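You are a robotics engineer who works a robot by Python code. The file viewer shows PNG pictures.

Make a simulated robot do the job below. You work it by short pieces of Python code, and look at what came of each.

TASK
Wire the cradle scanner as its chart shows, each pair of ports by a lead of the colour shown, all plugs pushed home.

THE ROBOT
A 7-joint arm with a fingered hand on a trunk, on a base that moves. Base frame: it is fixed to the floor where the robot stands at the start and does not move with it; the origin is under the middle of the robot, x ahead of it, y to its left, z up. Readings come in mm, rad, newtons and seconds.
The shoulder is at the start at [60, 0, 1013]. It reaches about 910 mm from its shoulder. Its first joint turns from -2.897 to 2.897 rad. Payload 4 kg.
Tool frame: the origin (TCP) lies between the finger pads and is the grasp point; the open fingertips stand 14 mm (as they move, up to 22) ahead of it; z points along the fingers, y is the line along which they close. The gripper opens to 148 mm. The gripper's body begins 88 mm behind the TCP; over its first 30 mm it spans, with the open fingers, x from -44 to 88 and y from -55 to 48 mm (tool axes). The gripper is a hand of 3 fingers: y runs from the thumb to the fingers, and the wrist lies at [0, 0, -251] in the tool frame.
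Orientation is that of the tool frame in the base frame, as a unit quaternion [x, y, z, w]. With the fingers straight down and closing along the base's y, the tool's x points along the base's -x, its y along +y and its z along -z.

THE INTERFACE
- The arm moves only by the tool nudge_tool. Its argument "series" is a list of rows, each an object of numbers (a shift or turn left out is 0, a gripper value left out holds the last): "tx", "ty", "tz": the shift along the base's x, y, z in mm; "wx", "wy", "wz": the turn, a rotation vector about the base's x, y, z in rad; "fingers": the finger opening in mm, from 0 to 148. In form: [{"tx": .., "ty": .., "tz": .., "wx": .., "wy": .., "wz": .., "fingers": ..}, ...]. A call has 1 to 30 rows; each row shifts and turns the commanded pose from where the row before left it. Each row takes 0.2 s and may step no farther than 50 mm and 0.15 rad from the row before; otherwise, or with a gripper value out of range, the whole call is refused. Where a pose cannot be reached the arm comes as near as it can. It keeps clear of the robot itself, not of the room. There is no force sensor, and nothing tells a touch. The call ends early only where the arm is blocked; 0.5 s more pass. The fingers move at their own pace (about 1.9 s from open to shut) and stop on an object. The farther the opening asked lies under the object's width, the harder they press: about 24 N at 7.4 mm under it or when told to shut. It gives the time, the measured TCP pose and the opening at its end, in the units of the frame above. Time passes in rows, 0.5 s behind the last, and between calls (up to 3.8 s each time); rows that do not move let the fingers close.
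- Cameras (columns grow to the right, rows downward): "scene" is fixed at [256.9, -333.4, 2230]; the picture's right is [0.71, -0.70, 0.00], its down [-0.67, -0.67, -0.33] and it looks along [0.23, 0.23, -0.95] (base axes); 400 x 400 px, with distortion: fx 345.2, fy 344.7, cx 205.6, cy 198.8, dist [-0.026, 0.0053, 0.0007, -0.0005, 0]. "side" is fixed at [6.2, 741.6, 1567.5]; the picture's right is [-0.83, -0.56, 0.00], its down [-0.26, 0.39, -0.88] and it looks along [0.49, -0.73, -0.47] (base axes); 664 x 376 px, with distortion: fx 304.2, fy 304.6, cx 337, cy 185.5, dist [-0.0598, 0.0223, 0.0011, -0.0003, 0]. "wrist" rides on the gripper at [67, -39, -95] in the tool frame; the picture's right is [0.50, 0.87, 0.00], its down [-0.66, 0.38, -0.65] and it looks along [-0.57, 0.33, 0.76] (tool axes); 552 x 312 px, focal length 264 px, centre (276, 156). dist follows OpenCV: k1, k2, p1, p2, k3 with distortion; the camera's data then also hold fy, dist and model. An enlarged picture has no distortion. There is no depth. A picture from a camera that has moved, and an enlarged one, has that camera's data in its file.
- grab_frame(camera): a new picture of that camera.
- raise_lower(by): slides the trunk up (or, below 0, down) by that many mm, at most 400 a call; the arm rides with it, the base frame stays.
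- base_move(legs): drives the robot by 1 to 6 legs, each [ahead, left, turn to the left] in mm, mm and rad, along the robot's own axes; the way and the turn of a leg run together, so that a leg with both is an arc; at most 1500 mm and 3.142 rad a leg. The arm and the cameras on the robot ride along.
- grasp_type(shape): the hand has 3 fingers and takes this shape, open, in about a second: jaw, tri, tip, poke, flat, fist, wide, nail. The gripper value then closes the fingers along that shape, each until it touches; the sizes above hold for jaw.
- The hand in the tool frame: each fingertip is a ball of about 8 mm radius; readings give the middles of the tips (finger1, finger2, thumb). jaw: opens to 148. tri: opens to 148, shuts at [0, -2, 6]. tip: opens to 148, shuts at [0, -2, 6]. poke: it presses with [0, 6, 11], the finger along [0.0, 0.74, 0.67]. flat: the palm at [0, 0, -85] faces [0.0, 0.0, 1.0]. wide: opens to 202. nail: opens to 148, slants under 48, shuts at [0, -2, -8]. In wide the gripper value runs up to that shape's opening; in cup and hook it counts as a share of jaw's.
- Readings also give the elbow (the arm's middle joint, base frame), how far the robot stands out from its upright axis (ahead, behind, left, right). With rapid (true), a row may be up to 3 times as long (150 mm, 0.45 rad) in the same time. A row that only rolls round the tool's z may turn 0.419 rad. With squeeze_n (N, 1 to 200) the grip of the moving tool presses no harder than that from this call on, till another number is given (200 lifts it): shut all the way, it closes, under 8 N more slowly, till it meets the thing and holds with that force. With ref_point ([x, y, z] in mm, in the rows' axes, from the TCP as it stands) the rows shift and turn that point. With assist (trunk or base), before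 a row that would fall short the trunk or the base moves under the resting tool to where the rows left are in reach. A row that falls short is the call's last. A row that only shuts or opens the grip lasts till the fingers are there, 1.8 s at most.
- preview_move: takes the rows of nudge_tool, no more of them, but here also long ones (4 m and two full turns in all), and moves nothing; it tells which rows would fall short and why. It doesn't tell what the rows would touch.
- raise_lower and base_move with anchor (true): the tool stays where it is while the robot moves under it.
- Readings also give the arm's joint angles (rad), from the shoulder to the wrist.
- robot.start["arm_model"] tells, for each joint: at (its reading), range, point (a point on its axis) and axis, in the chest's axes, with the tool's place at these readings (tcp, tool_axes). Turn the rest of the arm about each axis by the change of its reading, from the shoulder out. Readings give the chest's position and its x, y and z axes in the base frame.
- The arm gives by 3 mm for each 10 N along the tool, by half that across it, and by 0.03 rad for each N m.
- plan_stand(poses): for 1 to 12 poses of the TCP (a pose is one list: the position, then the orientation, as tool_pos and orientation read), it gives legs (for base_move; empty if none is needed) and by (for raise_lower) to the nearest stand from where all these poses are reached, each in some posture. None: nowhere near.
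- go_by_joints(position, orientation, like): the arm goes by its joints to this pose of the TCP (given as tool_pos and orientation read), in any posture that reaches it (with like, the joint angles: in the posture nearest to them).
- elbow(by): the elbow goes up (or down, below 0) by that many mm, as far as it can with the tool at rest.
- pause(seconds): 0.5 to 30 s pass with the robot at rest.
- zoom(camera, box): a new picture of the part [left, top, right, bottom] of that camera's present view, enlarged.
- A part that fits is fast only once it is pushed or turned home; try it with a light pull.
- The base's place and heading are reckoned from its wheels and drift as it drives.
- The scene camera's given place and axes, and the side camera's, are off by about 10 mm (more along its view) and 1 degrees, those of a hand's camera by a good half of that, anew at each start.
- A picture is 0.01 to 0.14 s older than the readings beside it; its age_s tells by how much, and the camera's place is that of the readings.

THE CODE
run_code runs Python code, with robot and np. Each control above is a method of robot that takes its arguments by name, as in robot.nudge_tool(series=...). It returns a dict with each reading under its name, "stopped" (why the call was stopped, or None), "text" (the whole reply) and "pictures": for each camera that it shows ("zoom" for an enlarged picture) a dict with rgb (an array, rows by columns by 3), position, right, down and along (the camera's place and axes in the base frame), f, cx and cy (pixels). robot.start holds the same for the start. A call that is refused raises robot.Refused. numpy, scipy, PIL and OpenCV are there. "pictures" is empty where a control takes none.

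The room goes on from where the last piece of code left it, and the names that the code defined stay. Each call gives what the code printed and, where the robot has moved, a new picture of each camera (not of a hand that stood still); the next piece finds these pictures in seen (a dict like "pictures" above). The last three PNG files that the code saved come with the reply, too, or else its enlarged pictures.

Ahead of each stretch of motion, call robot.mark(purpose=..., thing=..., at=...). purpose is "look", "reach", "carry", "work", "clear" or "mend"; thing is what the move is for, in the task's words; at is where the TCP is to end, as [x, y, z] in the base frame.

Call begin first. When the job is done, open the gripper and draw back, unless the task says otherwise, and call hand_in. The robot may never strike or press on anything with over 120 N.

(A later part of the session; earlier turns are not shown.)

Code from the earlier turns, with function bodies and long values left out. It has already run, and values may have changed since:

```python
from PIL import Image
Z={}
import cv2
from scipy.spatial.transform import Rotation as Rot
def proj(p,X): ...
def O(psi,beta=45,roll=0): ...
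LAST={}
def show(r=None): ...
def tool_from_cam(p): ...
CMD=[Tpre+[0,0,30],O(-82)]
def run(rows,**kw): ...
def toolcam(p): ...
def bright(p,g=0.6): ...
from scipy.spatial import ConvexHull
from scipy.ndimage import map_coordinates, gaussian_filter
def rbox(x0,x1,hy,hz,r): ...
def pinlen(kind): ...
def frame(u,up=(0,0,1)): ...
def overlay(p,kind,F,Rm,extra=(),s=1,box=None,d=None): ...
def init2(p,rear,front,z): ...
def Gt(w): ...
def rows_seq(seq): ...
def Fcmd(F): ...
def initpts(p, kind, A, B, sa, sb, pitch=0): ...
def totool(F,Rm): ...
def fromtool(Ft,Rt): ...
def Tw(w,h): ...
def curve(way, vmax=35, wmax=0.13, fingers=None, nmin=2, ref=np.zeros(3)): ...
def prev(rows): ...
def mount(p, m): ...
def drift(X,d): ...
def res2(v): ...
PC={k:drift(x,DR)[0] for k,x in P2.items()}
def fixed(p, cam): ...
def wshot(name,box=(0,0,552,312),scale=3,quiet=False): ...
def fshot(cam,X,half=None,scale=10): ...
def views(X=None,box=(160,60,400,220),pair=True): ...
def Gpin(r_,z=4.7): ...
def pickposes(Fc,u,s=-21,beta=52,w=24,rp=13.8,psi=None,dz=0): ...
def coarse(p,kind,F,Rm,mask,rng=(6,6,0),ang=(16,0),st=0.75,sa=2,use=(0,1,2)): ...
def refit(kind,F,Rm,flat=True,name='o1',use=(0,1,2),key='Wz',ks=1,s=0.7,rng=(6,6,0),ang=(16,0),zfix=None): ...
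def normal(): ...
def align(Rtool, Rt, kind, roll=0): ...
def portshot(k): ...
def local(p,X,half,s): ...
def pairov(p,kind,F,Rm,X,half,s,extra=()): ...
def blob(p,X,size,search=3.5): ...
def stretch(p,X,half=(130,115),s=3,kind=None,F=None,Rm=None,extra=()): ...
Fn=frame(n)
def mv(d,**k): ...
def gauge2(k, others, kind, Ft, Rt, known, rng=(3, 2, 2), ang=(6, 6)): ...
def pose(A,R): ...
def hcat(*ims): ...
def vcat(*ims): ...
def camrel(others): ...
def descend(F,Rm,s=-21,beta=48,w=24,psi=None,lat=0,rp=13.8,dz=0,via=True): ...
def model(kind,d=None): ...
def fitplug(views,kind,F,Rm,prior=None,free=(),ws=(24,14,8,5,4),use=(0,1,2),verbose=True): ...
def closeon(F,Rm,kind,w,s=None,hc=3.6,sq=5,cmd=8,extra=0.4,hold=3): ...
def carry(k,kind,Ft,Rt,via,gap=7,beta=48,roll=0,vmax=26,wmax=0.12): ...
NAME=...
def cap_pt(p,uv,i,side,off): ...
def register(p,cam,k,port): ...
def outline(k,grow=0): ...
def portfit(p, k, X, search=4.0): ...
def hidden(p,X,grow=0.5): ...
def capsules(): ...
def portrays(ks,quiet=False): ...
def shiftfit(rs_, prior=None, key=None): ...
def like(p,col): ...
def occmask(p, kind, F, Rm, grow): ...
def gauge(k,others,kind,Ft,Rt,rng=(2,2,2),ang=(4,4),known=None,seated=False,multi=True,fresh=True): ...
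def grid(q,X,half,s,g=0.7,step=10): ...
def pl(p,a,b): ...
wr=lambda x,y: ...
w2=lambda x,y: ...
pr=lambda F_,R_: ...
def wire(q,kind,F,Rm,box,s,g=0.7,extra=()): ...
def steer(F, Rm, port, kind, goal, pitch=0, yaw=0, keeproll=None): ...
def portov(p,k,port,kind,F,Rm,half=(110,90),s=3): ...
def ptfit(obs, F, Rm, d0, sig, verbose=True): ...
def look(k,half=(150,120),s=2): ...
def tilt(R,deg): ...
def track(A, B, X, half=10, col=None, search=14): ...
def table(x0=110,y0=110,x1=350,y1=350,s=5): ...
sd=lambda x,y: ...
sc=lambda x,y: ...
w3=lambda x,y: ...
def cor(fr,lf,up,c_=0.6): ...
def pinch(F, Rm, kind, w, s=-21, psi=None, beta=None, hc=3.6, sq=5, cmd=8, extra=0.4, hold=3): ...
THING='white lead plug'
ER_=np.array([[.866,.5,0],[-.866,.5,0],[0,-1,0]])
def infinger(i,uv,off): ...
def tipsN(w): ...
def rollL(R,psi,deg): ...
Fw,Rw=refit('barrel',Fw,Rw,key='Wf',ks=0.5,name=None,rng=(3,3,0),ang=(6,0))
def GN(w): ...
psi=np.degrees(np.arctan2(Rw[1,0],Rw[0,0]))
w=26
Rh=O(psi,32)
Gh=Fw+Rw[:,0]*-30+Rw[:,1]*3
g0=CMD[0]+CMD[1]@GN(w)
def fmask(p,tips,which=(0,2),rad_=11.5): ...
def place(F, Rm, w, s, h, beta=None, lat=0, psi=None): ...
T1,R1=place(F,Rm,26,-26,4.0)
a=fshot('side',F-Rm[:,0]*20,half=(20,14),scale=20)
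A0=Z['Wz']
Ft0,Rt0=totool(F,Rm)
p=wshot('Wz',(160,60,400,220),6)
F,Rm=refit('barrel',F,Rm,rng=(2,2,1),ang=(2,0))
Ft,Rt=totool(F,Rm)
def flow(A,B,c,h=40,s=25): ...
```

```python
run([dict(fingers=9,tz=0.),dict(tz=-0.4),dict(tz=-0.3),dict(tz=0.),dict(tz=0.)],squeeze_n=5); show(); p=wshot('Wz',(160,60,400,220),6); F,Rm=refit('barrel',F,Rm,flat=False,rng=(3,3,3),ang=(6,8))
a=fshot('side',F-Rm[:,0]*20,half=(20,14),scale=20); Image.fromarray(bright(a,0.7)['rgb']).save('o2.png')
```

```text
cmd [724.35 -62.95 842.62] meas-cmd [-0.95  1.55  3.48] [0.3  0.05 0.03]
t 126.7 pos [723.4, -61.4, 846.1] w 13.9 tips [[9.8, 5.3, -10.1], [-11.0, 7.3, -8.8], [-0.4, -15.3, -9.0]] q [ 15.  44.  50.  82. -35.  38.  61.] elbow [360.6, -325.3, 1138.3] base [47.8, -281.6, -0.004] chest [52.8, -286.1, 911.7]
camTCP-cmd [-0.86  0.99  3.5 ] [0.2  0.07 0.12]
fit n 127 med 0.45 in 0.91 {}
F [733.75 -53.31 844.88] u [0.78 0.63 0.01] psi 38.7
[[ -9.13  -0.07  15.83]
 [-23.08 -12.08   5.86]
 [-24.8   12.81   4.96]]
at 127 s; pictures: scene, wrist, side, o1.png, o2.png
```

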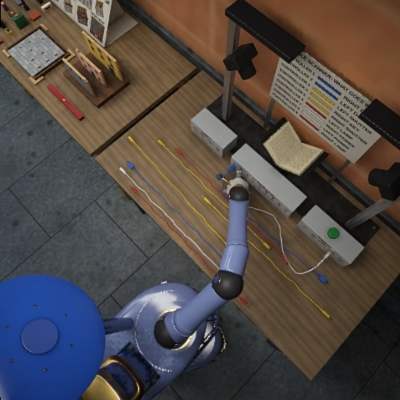

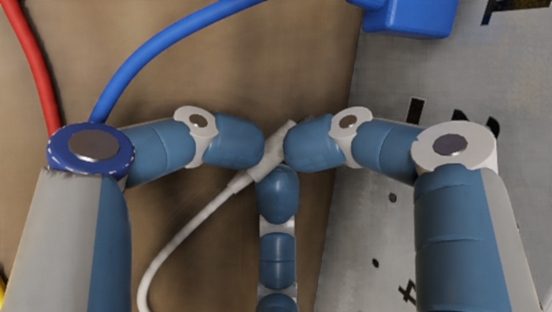

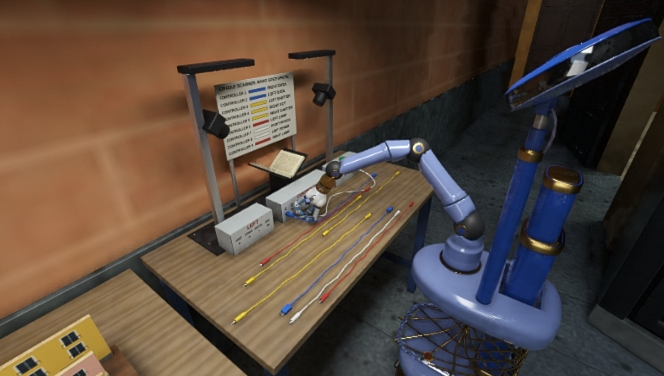

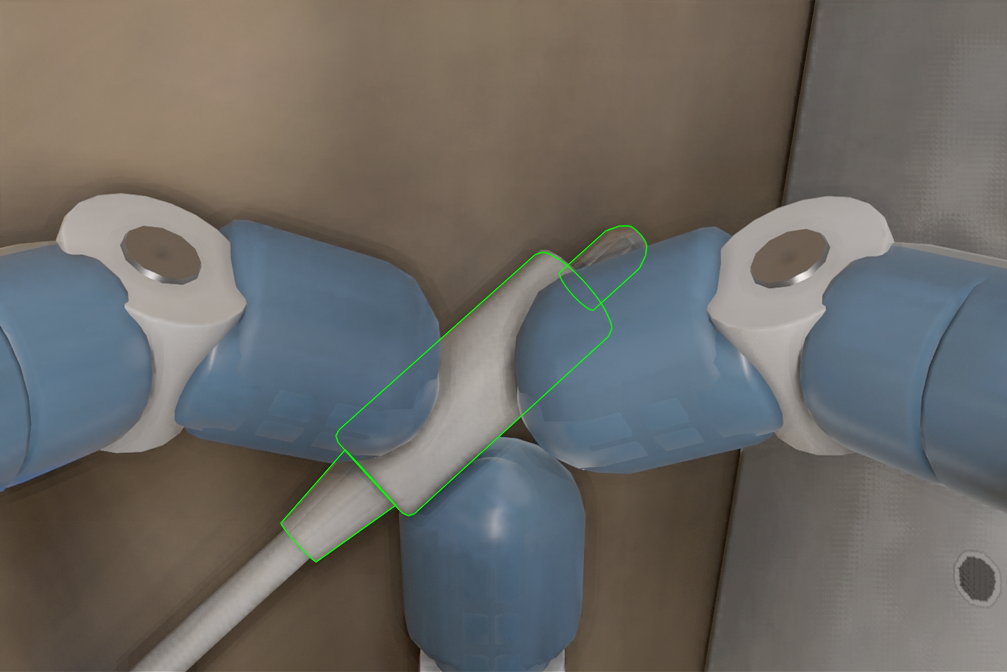

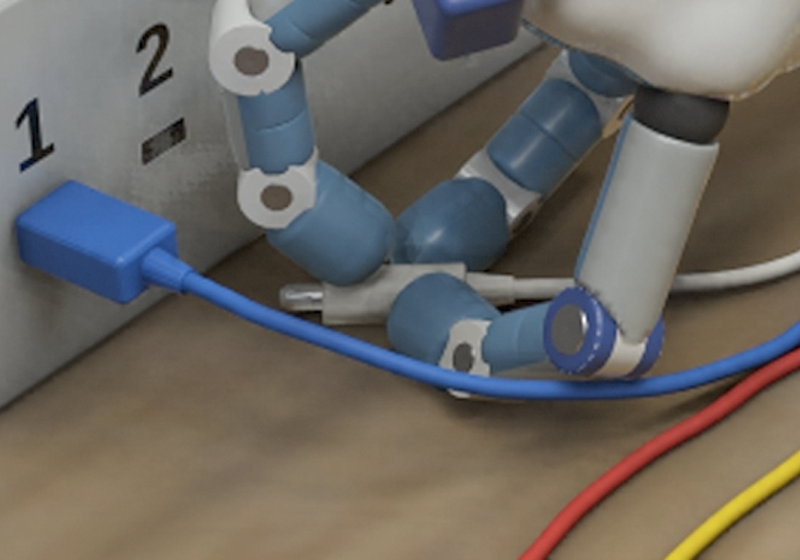

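```python
Ft,Rt=totool(F,Rm); A0=Z['Wz']
robot.mark(purpose='carry',thing=THING+' to '+NAME['C7'],at=(PC['C7']+[-35,0,10]).tolist())
run([dict(tz=3.),dict(tz=6.,tx=-1.),dict(tz=6.,tx=-3.,ty=-3.)]); show(); p=wshot('Wz',(160,60,400,220),6); F,Rm=refit('barrel',*fromtool(Ft,Rt),flat=False,rng=(3,3,3),ang=(8,14))
Ft2,Rt2=totool(F,Rm); print('in hand',(Ft2-Ft)@Rt,np.degrees(Rt2[:,0]@Rt)[1:])
a=fshot('side',F-Rm[:,0]*20,half=(20,14),scale=20); Image.fromarray(bright(a,0.7)['rgb']).save('o2.png')
```

```text
cmd [720.35 -65.95 857.62] meas-cmd [-0.45  0.85 -1.32] [0.12 0.08 0.09]
t 127.8 pos [719.9, -65.1, 856.3] w 11.8 tips [[9.1, 4.6, -10.6], [-11.0, 7.3, -8.8], [-0.4, -15.3, -9.0]] q [ 17.  43.  52.  83. -35.  39.  61.] elbow [357.2, -327.7, 1144.7] base [47.8, -281.6, -0.004] chest [53.3, -286.0, 912.0]
camTCP-cmd [-0.97  2.29 -0.3 ] [0.19 0.08 0.13]
fit n 127 med 0.3 in 0.91 {}
F [729.29 -53.81 854.02] u [ 0.75  0.65 -0.08] psi 41.1
[[-12.22  -0.52  16.8 ]
 [-24.66 -12.26   5.75]
 [-25.27  12.68   4.78]]
in hand [ 0.45  1.13 -2.07] [ 2.28 -5.12]
at 128 s; pictures: scene, wrist, side, o1.png, o2.png
```

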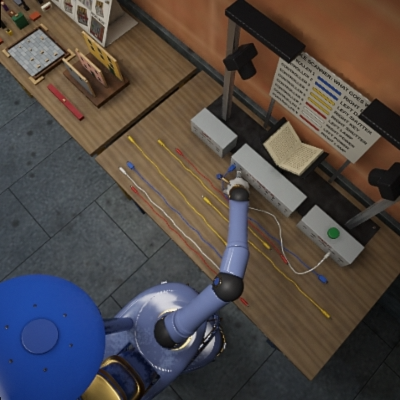

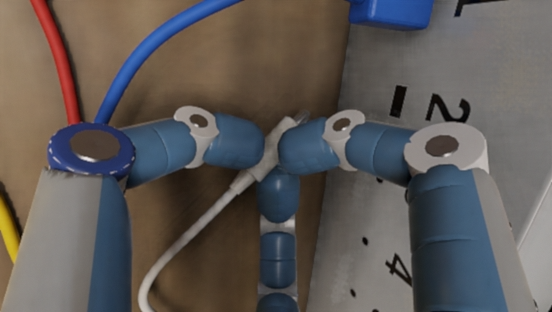

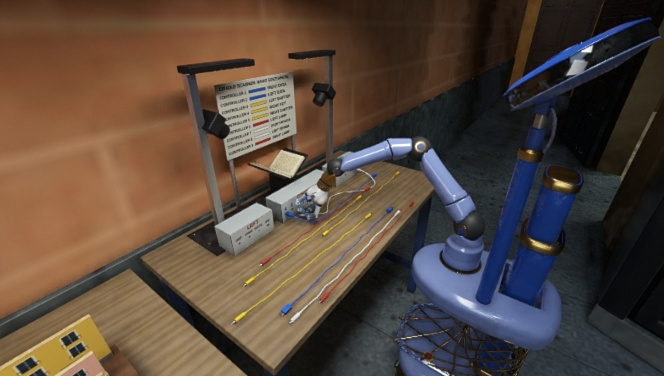

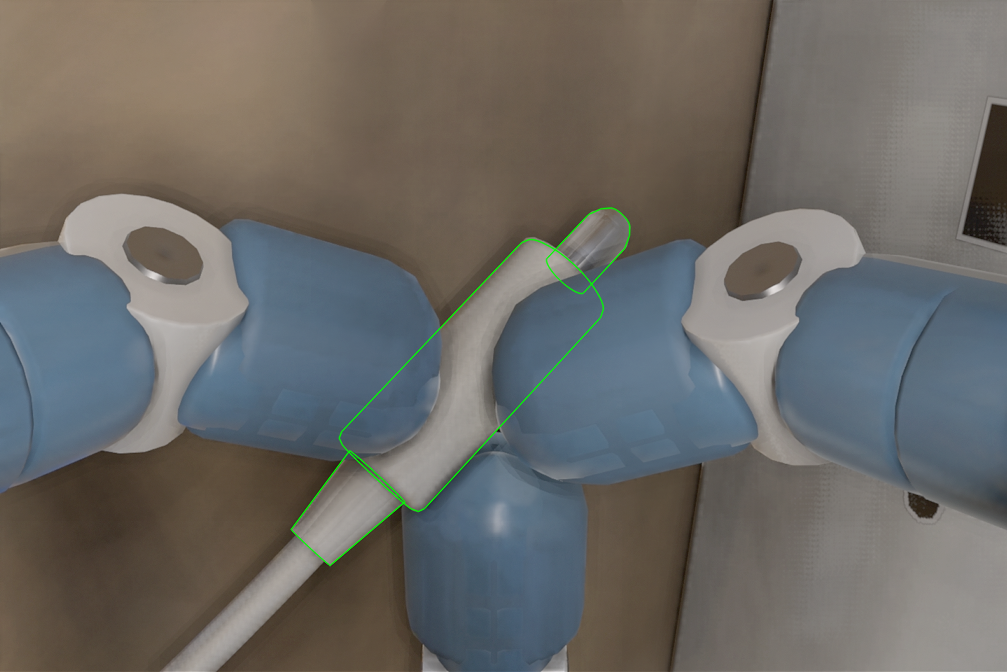

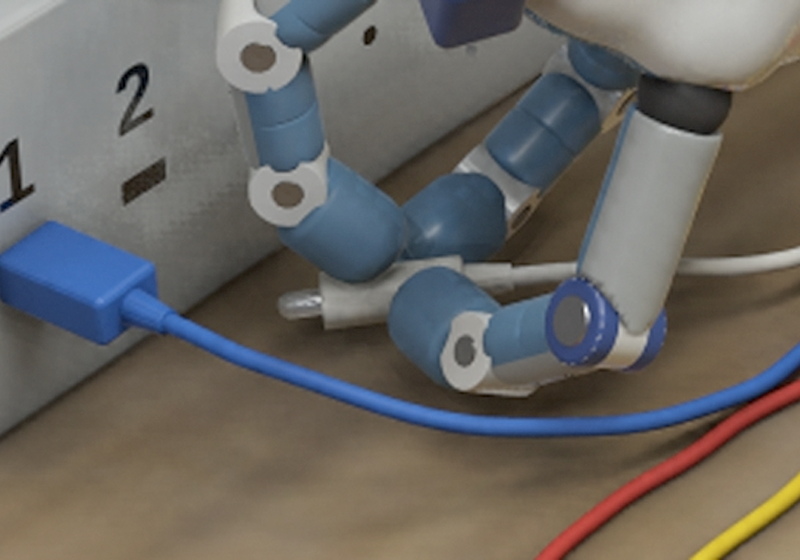

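```python
def aligned(Rt,pitch=0,yaw=0,kind='barrel',beta=45):
    Rw=Fn@Rot.from_euler('zy',[yaw,-pitch],degrees=True).as_matrix()
    if kind=='usb': return Rw@Rt.T
    R0=O(0,beta); u=R0@Rt[:,0]; ax=np.cross(u,Rw[:,0]); s_=np.linalg.norm(ax)
    return Rot.from_rotvec(ax/max(s_,1e-9)*np.arctan2(s_,u@Rw[:,0])).as_matrix()@R0
def carry(k,kind,Ft,Rt,via,gap=6,pitch=4,vmax=24,wmax=0.11,back=16):
    n=normal(); tip_t=Ft+Rt[:,0]*pinlen(kind); Rg=aligned(Rt,pitch,0,kind); goal=PC[k]-n*gap
    way=[(np.array(pt,float),R_) for pt,R_ in via(Rg)]+[(goal-n*back+[0,0,2],Rg),(goal,Rg)]
    robot.mark(purpose='carry',thing=THING+' to '+NAME[k],at=(goal-Rg@tip_t).tolist())
    rows=curve(way,vmax=vmax,wmax=wmax,ref=tip_t); t=robot.preview_move(series=rows[:30])['text']
    if 'every row' not in t: print(t); raise RuntimeError('reach')
    print(len(rows),'rows'); return run(rows)
Ft,Rt=totool(F,Rm)
carry('C7','barrel',Ft,Rt,via=lambda Rg:[((712,-80,882),O(32,35)),((708,-165,890),O(12,39))]); show()
F,Rm,port,e=gauge('C7',['C6','C8','C5'],'barrel',Ft,Rt,rng=(2,2,3),ang=(8,10))
```

```text
10 rows
cmd [ 730.68 -221.46  880.83] meas-cmd [-1.88  2.56 -1.63] [-0.21  0.36  0.21]
t 130.1 pos [728.8, -218.9, 879.2] w 10.2 tips [[6.5, 3.8, -10.8], [-11.4, 7.0, -8.3], [0.4, -13.7, -7.6]] q [  9.  25.  25.  98. -46.  26. 109.] elbow [285.8, -301.6, 1205.1] base [47.8, -281.6, -0.004] chest [53.1, -285.3, 912.9]
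camTCP-cmd [-1.14  2.16 -1.08] [-0.2   0.39  0.11]
   C7 q 1.0 grow 0.06 on z [-0.1   1.21  0.  ] 
   C6 q 1.0 grow 0.07 on z [-0.2   0.87  0.  ] 
   C8 q 0.0 grow 0.0 on z [0.57 3.43 0.  ] DROP
fit n 123 med 0.41 in 0.83 {}
wrist TIP (in,left,up) [-7.16  2.84 -1.48] yaw,pitch [1.58 1.56] roll 0.5
fit n 142 med 0.43 in 0.85 {}
three TIP (in,left,up) [-7.16  2.74 -1.65] yaw,pitch [1.38 1.26] roll 0.7
shift [ 0.43  0.54 -0.94] in tool [ 9.68  2.67 11.16] [0.71 0.33 0.62]
[[-15.6   -1.45  15.75]
 [-25.66 -12.53   5.12]
 [-23.68  11.22   4.43]]
at 130 s; pictures: scene, wrist, side, o2.png, o1.png
```

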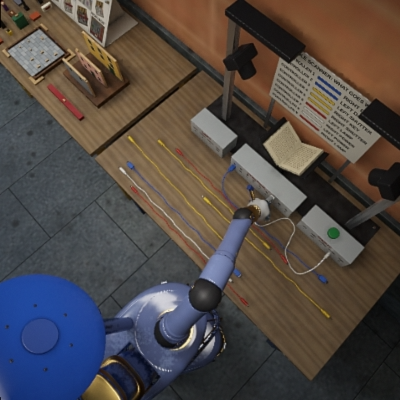

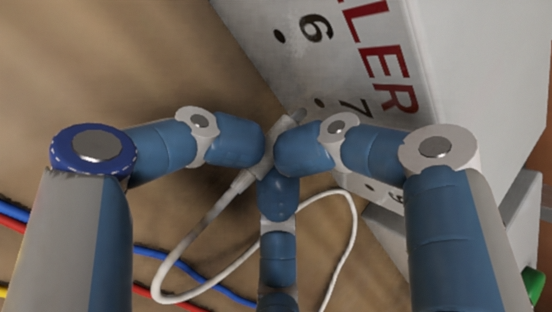

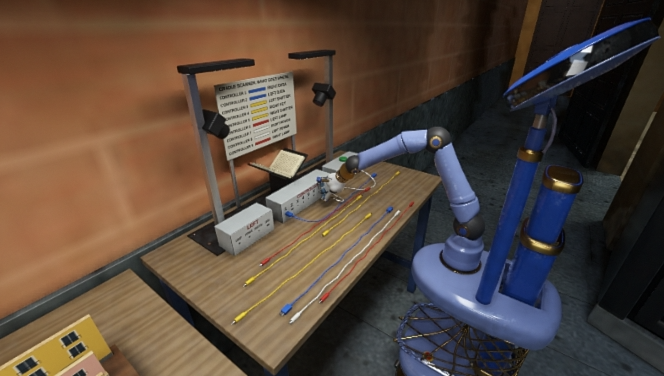

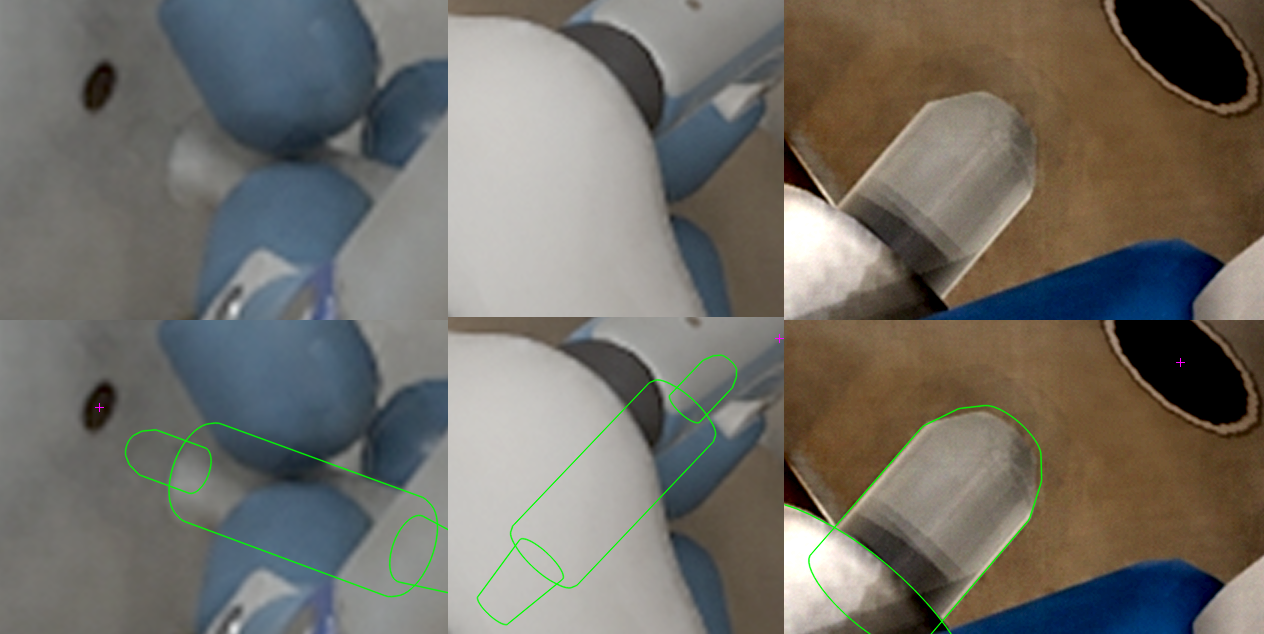

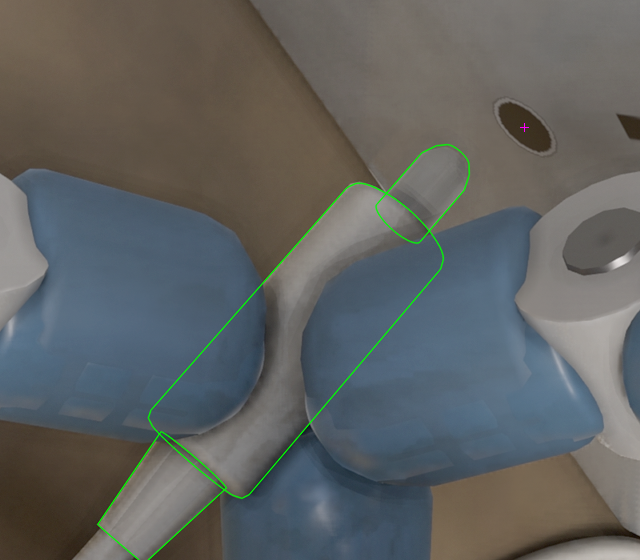

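```python
Ft,Rt=totool(F,Rm)
P_,R_,tip_t=steer(F,Rm,port,'barrel',(-2.0,0,0),pitch=3.5)
robot.mark(purpose='work',thing='white lead plug into port 7 of the controller',at=(P_-R_@tip_t+normal()*11).tolist())
rows=curve([(P_,R_)],vmax=4,wmax=0.05,ref=tip_t)+[mv((1.2,0,0)),mv((1.7,0,0)),mv((1.7,0,0))]
run(rows); show()
F,Rm,port,e=gauge('C7',['C6','C8','C5'],'barrel',Ft,Rt,rng=(2,2,2),ang=(6,8))
```

```text
cmd [ 740.31 -223.81  881.55] meas-cmd [-0.91  0.31 -0.35] [-0.07  0.08 -0.15]
t 131.6 pos [739.4, -223.5, 881.2] w 10.2 tips [[7.5, 4.7, -10.4], [-11.4, 7.0, -8.3], [0.4, -13.7, -7.6]] q [  6.  25.  21.  98. -50.  23. 115.] elbow [290.1, -292.8, 1202.5] base [47.7, -281.6, -0.004] chest [52.9, -285.3, 912.9]
camTCP-cmd [-0.69  1.14 -0.36] [-0.01  0.17 -0.3 ]
   C7 q 0.66 grow 0.07 on z [0.63 1.95 0.  ] DROP
   C6 q 1.0 grow 0.06 on z [0.64 1.25 0.  ] 
   C8 q 0.34 grow -0.05 on z [2.74 1.42 0.  ] DROP
fit n 131 med 0.3 in 0.89 {}
wrist TIP (in,left,up) [ 2.21 -0.2  -1.3 ] yaw,pitch [2.63 1.24] roll 0.8
fit n 151 med 0.43 in 0.82 {}
three TIP (in,left,up) [ 2.22 -0.16 -1.24] yaw,pitch [2.79 1.49] roll 0.7
shift [ 0.66  1.24 -0.03] in tool [ 9.28  1.1  11.23] [0.71 0.27 0.65]
[[-14.4   -2.29  16.48]
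 [-25.84 -12.36   4.87]
 [-22.53  11.24   4.33]]
at 132 s; pictures: scene, wrist, side, o2.png, o1.png
```

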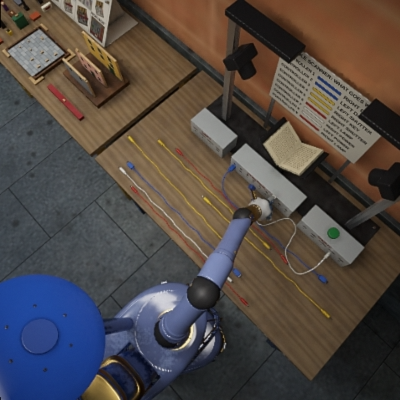

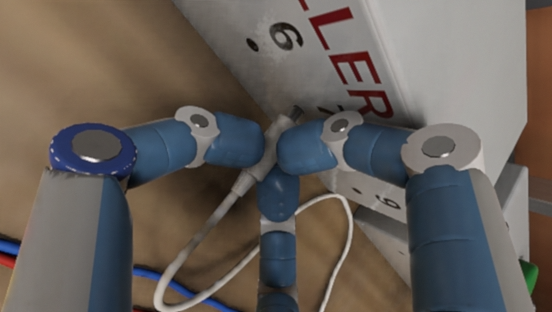

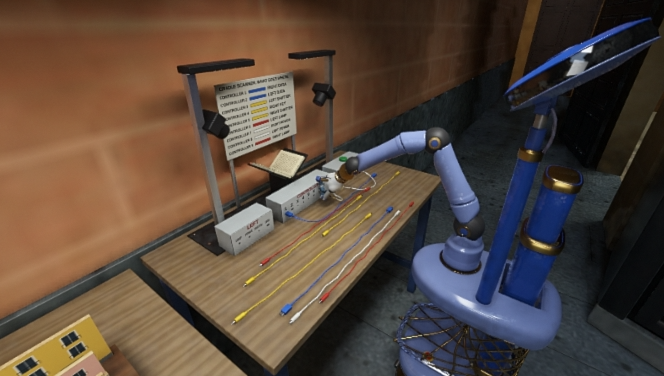

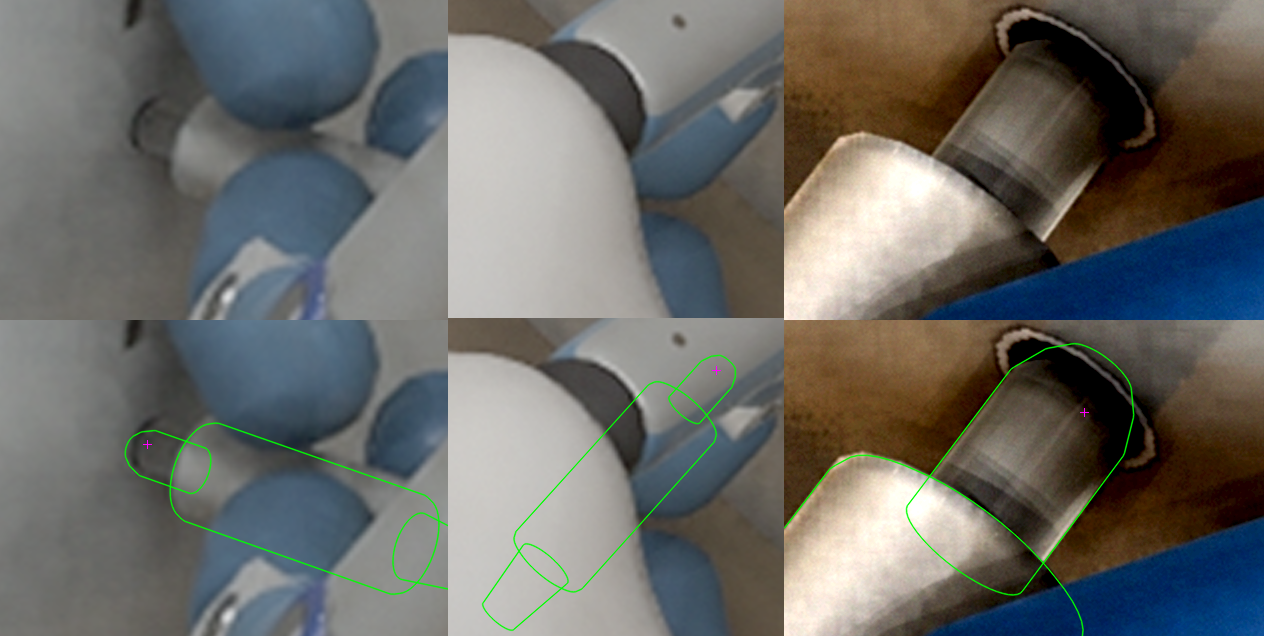

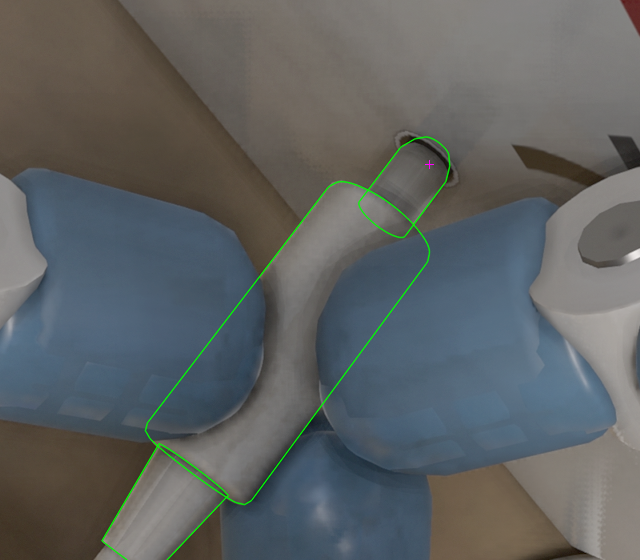

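```python
def pushin(total,dbeta,sq=14,up=0.0,left=0.0,step=1.5):
    tp=np.array(LAST['fingertips']); G=tp[1:].mean(0)-CMD[1].T@np.array([0,0,3.]); P0=CMD[0]+CMD[1]@G; R0=CMD[1].copy()
    k=int(np.ceil(total/step)); seq=[]
    for i in range(1,k+1):
        f=i/k; g=np.clip((f-0.12)/0.7,0,1); R_=tilt(R0,dbeta*g)
        seq.append((P0+Fn@np.array([total*f,left*min(1,2*f),up*min(1,2*f)])-R_@G,R_,None))
    rows=rows_seq(seq); t=robot.preview_move(series=rows)['text']
    if 'every row' not in t: print(t); raise RuntimeError('reach')
    return run(rows,squeeze_n=sq)
pushin(11,16,up=0.8); show(); Ft,Rt=totool(F,Rm)
views(X=PC['C7']-normal()*15,pair=False); gauge.rs=portrays(['C6','C8','C5'])
sh,_=shiftfit(gauge.rs,key='C7'); Ft,Rt=totool(PC['C7']+sh-normal()*1.5,Fn)
F,Rm,port,e=gauge('C7',['C6','C8','C5'],'barrel',Ft,Rt,rng=(3,2,3),ang=(6,10),seated=True,fresh=False)
```

```text
cmd [ 750.5  -223.96  885.07] meas-cmd [-2.2   0.76 -1.17] [ 0.01 -0.09 -0.24]
t 134.1 pos [748.3, -223.2, 883.9] w 10.8 tips [[6.1, 2.9, -12.4], [-10.7, 7.4, -9.2], [-0.6, -15.6, -8.5]] q [-50.  33. -51. 109. -34. -11. 120.] elbow [264.1, -146.7, 1181.0] base [47.7, -281.6, -0.004] chest [52.7, -285.3, 912.8]
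camTCP-cmd [-2.05  0.64  1.36] [-0.02  0.06 -0.33]
   C6 q 1.0 grow 0.1 on z [ 1.67 -0.16  0.  ] 
   C8 q 0.16 grow 0.05 on z [ 3.73 -5.41  0.  ] DROP
fit n 101 med 0.43 in 0.93 {}
wrist FACE (in,left,up) [-4.88  0.18  0.74] yaw,pitch [ 1.66 -4.12] roll -0.3
fit n 122 med 0.47 in 0.96 {}
three FACE (in,left,up) [-4.89  0.17  0.74] yaw,pitch [ 1.55 -4.27] roll -0.4
shift [1.07 0.11 0.78] in tool [ 1.44 -2.88  8.8 ] [0.44 0.14 0.89]
[[-15.93  -1.68  15.75]
 [-19.83 -13.24   2.95]
 [-18.06  11.75   1.01]]
at 134 s; pictures: scene, wrist, side, o2.png, o1.png
```

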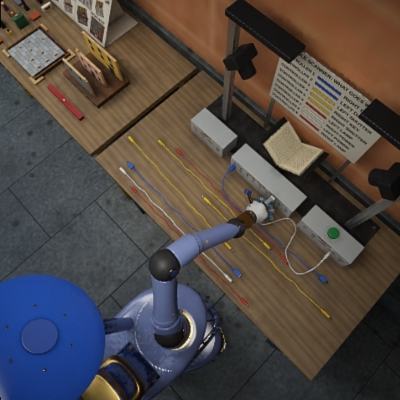

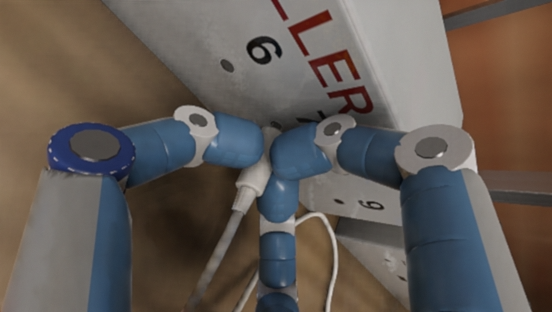

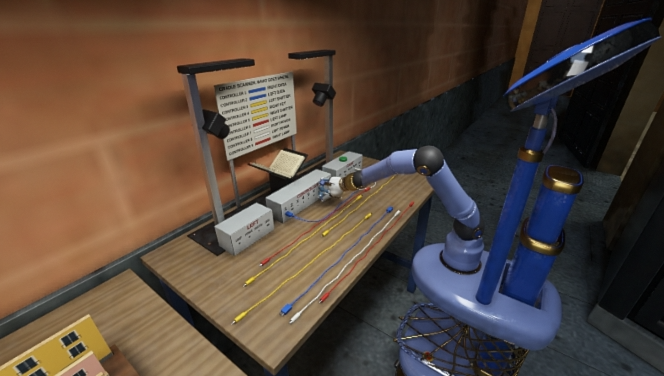

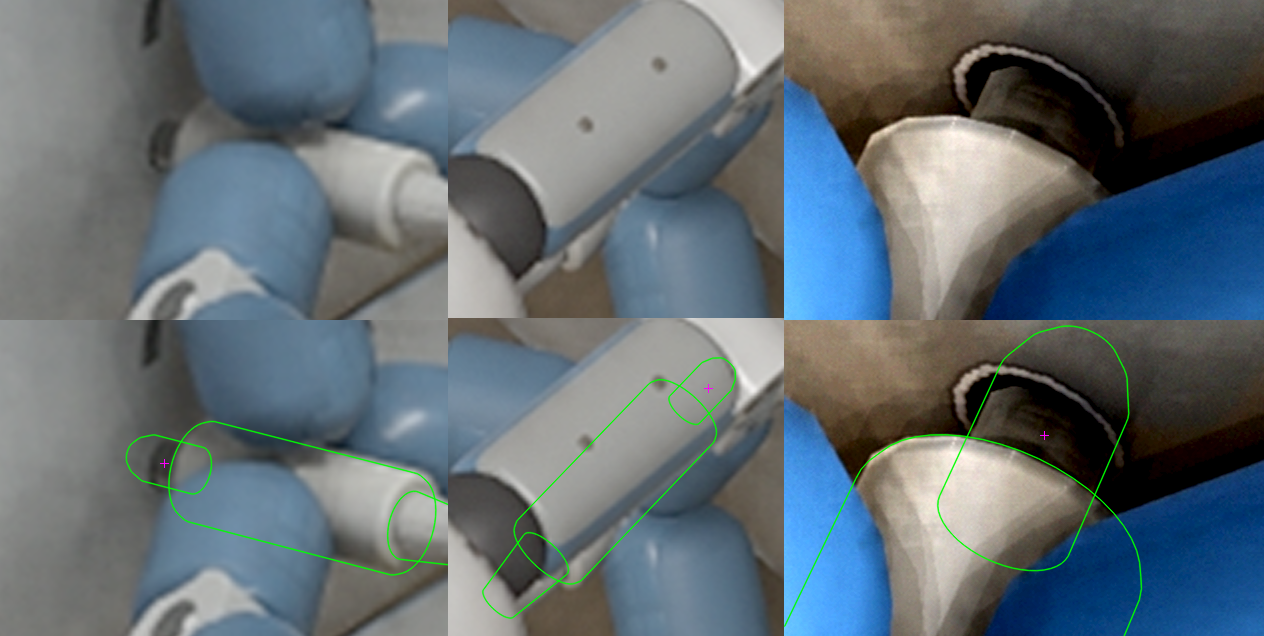

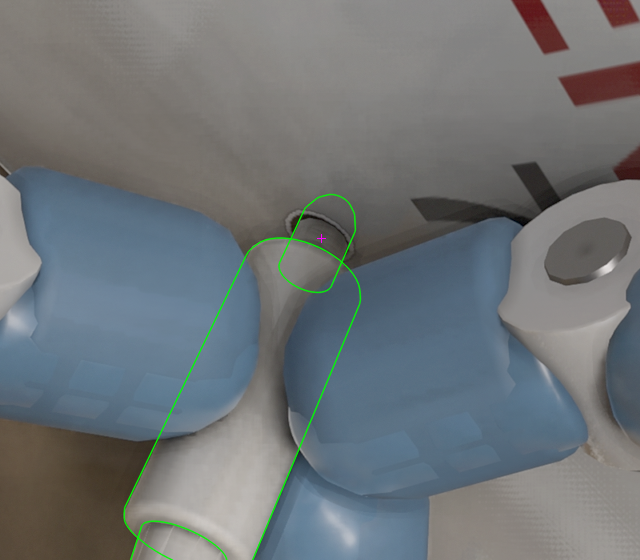

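```python
run([dict(fingers=0,tz=-1.5),dict(tz=-1.0)],squeeze_n=12); show()
pushin(8,7,sq=14,up=-0.8,step=1.7); show()
def seat(k,others,kind,gap=1.0,rng=(3,2,2),ang=(6,8)):
    views(X=PC[k]-normal()*15,pair=False); gauge.rs=portrays(others)
    sh,_=shiftfit(gauge.rs,prior=(np.array([1.,1,0.3]),2.),key=k); Ft,Rt=totool(PC[k]+sh-normal()*gap,Fn)
    return gauge(k,others,kind,Ft,Rt,rng=rng,ang=ang,seated=True,fresh=False)
F,Rm,port,e=seat('C7',['C6','C8','C5'],'barrel')
```

```text
cmd [ 750.5  -223.96  882.57] meas-cmd [-2.5   0.86  2.33] [-0.09 -0.11 -0.29]
t 134.7 pos [748.0, -223.1, 884.9] w 10.2 tips [[4.9, 3.2, -11.8], [-10.7, 7.4, -9.2], [-0.3, -14.2, -7.9]] q [-51.  33. -51. 109. -33. -12. 120.] elbow [263.9, -149.1, 1185.4] base [47.8, -281.6, -0.004] chest [52.7, -285.3, 912.8]
cmd [ 757.92 -224.07  883.03] meas-cmd [-3.52  0.57  1.97] [0.05 0.26 0.01]
t 136.2 pos [754.4, -223.5, 885.0] w 10.2 tips [[3.8, 2.1, -13.9], [-10.7, 7.4, -9.2], [-0.2, -15.0, -7.9]] q [-57.  41. -61. 112. -22. -23. 117.] elbow [268.9, -104.9, 1155.2] base [47.7, -281.6, -0.004] chest [51.9, -286.2, 912.6]
camTCP-cmd [-3.64  1.37  2.21] [-0.05  0.21 -0.1 ]
   C6 q 1.0 grow 0.09 on z [0.97 0.3  0.  ] 
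   C8 q 0.25 grow 0.15 on z [1.24 0.64 0.  ] DROP
fit n 87 med 0.43 in 0.99 {}
wrist FACE (in,left,up) [-2.66 -0.02 -0.45] yaw,pitch [0.04 0.66] roll -0.1
fit n 103 med 0.48 in 0.99 {}
three FACE (in,left,up) [-2.7  -0.01 -0.44] yaw,pitch [-0.23  0.32] roll -0.3
shift [0.63 0.45 0.38] in tool [-1.69 -3.61  5.24] [0.39 0.16 0.91]
[[-14.29  -1.84  14.88]
 [-14.89 -13.3    3.54]
 [-13.12  11.35   1.88]]
at 136 s; pictures: scene, wrist, side, o2.png, o1.png
```

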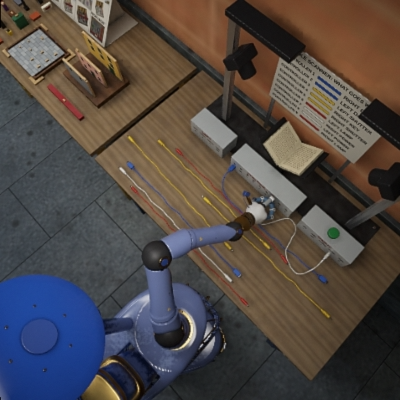

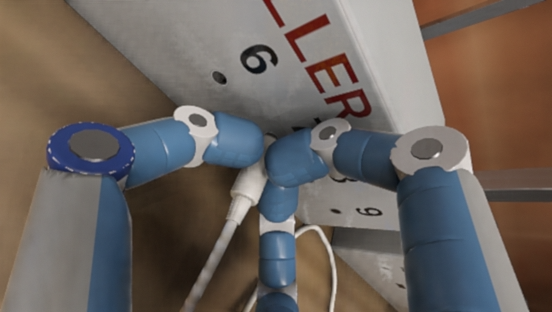

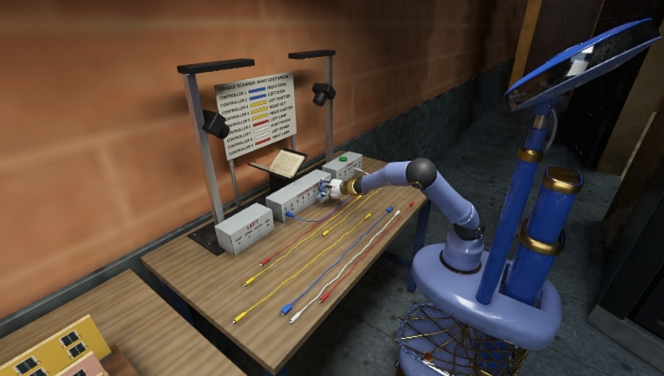

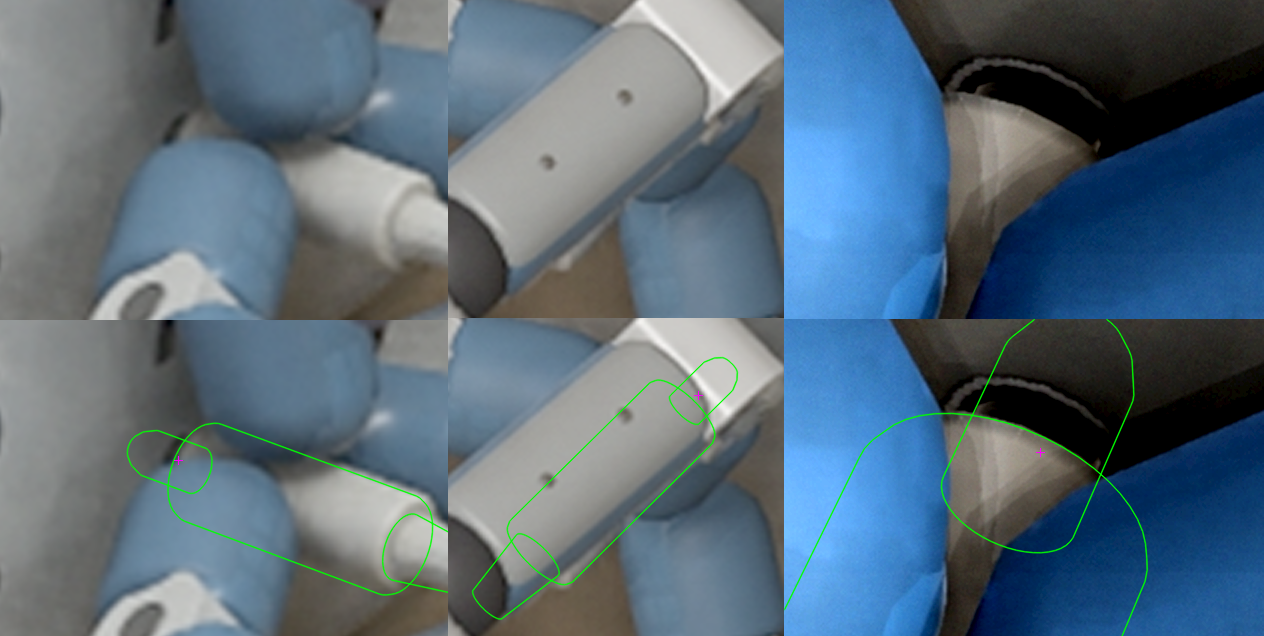

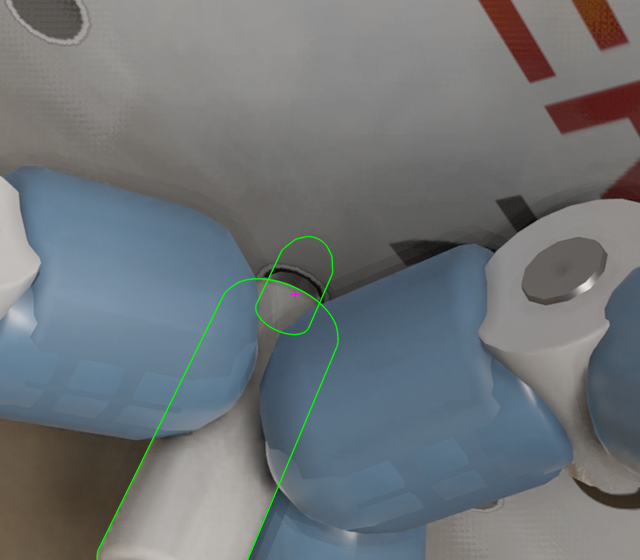

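```python
def toolpt(F,Rm,pt,s,h=0,R=None,unload=np.zeros(3)):
    # commanded TCP that puts tool point pt on the plug's axis at s
    T,Rr=tool_from_cam(Z['Wz']); R=CMD[1] if R is None else R
    return F+Rm[:,0]*s+[0,0,h]-R@np.array(pt,float)-(T-CMD[0])+unload
lag=tool_from_cam(Z['Wz'])[0]-CMD[0]; free=np.array([0.6,0.8,0.8])
T1=toolpt(F,Rm,(0,0,-8),-37,unload=lag-free); print(T1,CMD[0])
robot.mark(purpose='work',thing='white lead plug: press it home in port 7',at=(T1+normal()*11).tolist())
rows=rows_seq([(CMD[0]+(lag-free)*0.7,CMD[1],20),(CMD[0]+(lag-free)+[-1,0,0],CMD[1],None),(CMD[0]*0.5+T1*0.5+[-2,0,1],CMD[1],None),(T1+[1.5,0,0],CMD[1],None),(T1,CMD[1],0),(T1,CMD[1],None)])
run(rows,squeeze_n=12); show()
F,Rm,port,e=seat('C7',['C6','C8','C5'],'barrel',gap=2.7)
```

```text
[ 727.55 -221.03  875.86] [ 757.92 -224.07  883.03]
cmd [ 727.55 -221.03  875.86] meas-cmd [-0.55  1.83  0.14] [-0.04  0.08 -0.01]
t 138.0 pos [727.0, -219.2, 876.0] w 5.5 tips [[12.6, 6.8, -8.7], [-9.1, 5.3, -8.0], [-0.1, -10.1, -7.7]] q [-63.  42. -65. 118. -20. -26. 117.] elbow [249.3, -92.4, 1154.0] base [47.7, -281.6, -0.004] chest [52.3, -286.3, 912.8]
camTCP-cmd [0.64 0.74 1.47] [ 0.02  0.05 -0.18]
   C6 q 1.0 grow 0.05 on z [ 1.51 -0.94  0.  ] 
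   C8 q 0.41 grow 0.1 on z [ 6.04 -2.43  0.  ] DROP
fit n 80 med 0.04 in 0.92 {}
wrist FACE (in,left,up) [-2.27  0.05 -1.01] yaw,pitch [-2.68  2.46] roll -0.0
fit n 139 med 0.45 in 0.94 {}
three FACE (in,left,up) [-2.63  0.25 -0.77] yaw,pitch [-2.73  2.47] roll -0.1
shift [ 0.4  -0.55  0.81] in tool [13.61  6.08 25.67] [0.4  0.21 0.89]
[[-30.91  -1.06  15.05]
 [-39.3   -9.85  -3.  ]
 [-38.65   7.97  -2.46]]
at 138 s; pictures: scene, wrist, side, o2.png, o1.png
```

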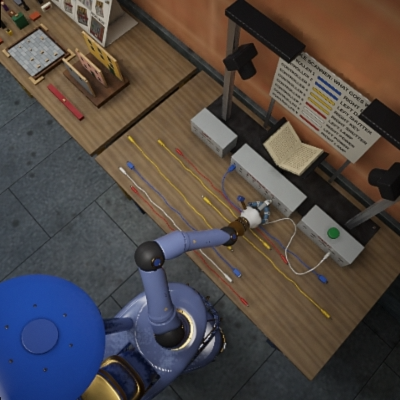

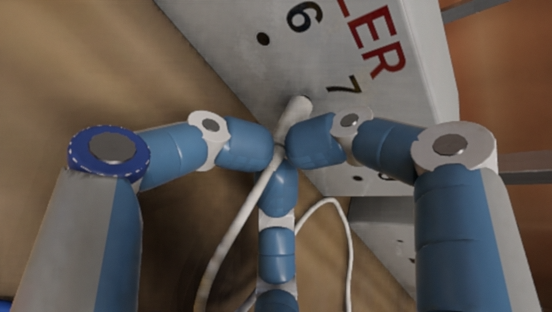

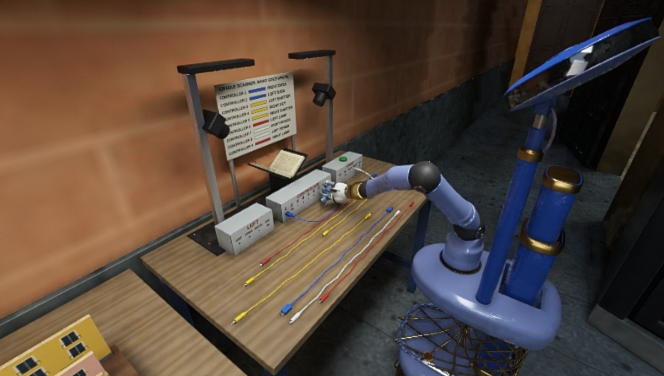

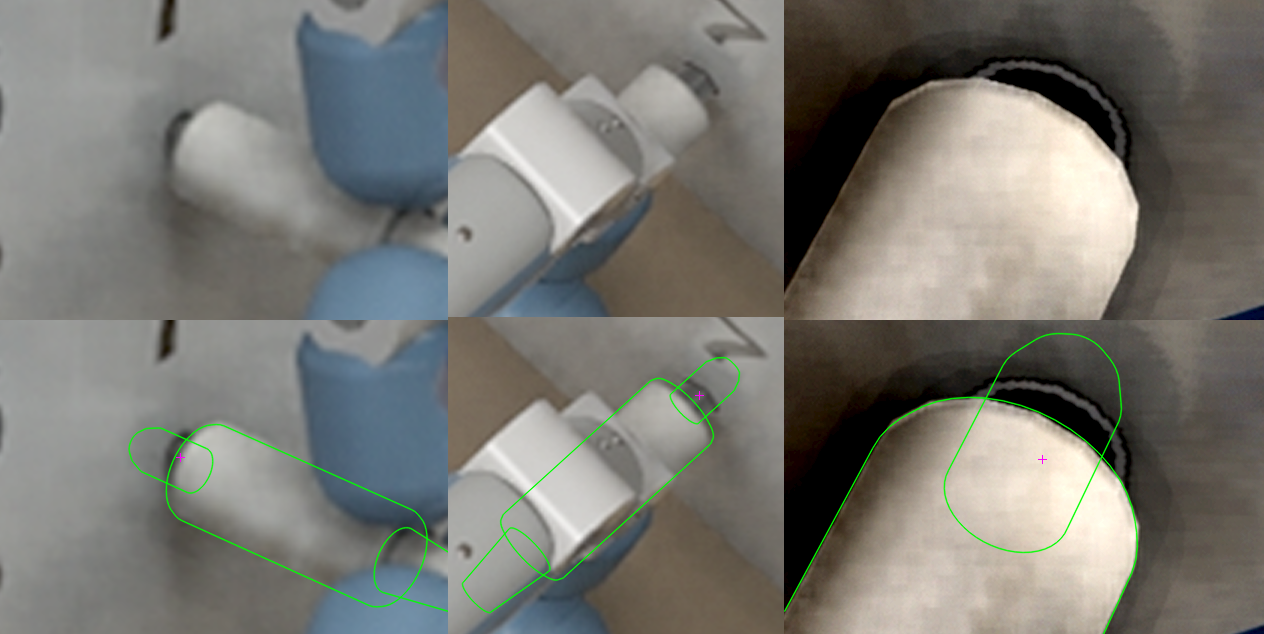

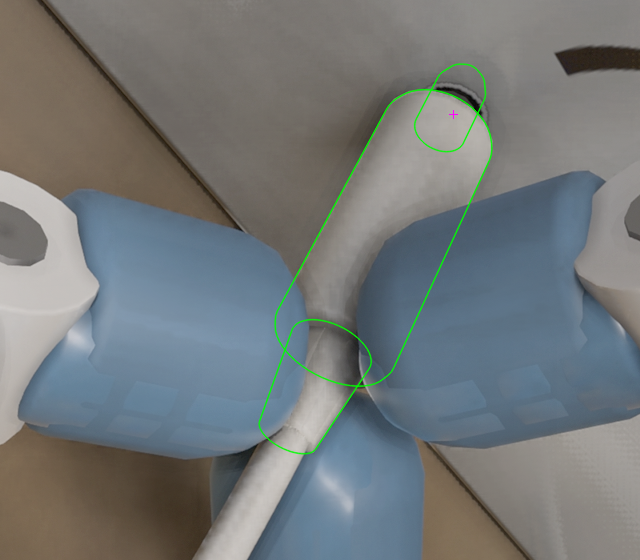

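```python
run([mv((1.5,-1.0,1.2)),mv((2,-0.9,0.6)),mv((2,0,0)),mv((2,0,0)),mv((2,0,0)),mv((1.8,0,0))],squeeze_n=14); show()
F,Rm,port,e=seat('C7',['C6','C8','C5'],'barrel',gap=0.5)
```

```text
cmd [ 738.82 -223.1   877.66] meas-cmd [-5.22  3.    1.54] [-0.08  0.05 -0.17]
t 139.7 pos [733.6, -220.1, 879.2] w 7.6 tips [[10.8, 5.7, -8.7], [-9.1, 5.3, -8.0], [-0.6, -11.5, -9.1]] q [-62.  41. -64. 117. -20. -25. 117.] elbow [253.1, -95.9, 1158.0] base [47.7, -281.6, -0.004] chest [52.2, -285.2, 913.4]
camTCP-cmd [-5.72  2.27  2.81] [ 0.02  0.11 -0.03]
   C6 q 1.0 grow 0.09 on z [ 1.96 -0.11  0.  ] 
   C8 q 0.06 grow 0.0 on z [-1.76 -4.17  0.  ] DROP
fit n 81 med 0.14 in 0.86 {}
wrist FACE (in,left,up) [ 1.01  0.11 -0.1 ] yaw,pitch [-1.36 -1.32] roll 0.1
fit n 144 med 0.44 in 0.91 {}
three FACE (in,left,up) [0.75 0.22 0.03] yaw,pitch [-1.6  -1.57] roll 0.2
shift [0.83 0.28 0.91] in tool [11.92  3.92 25.51] [0.35 0.17 0.92]
[[-31.61  -1.51  13.17]
 [-38.05 -10.33  -3.48]
 [-38.84   8.52  -3.35]]
at 140 s; pictures: scene, wrist, side, o2.png, o1.png
```

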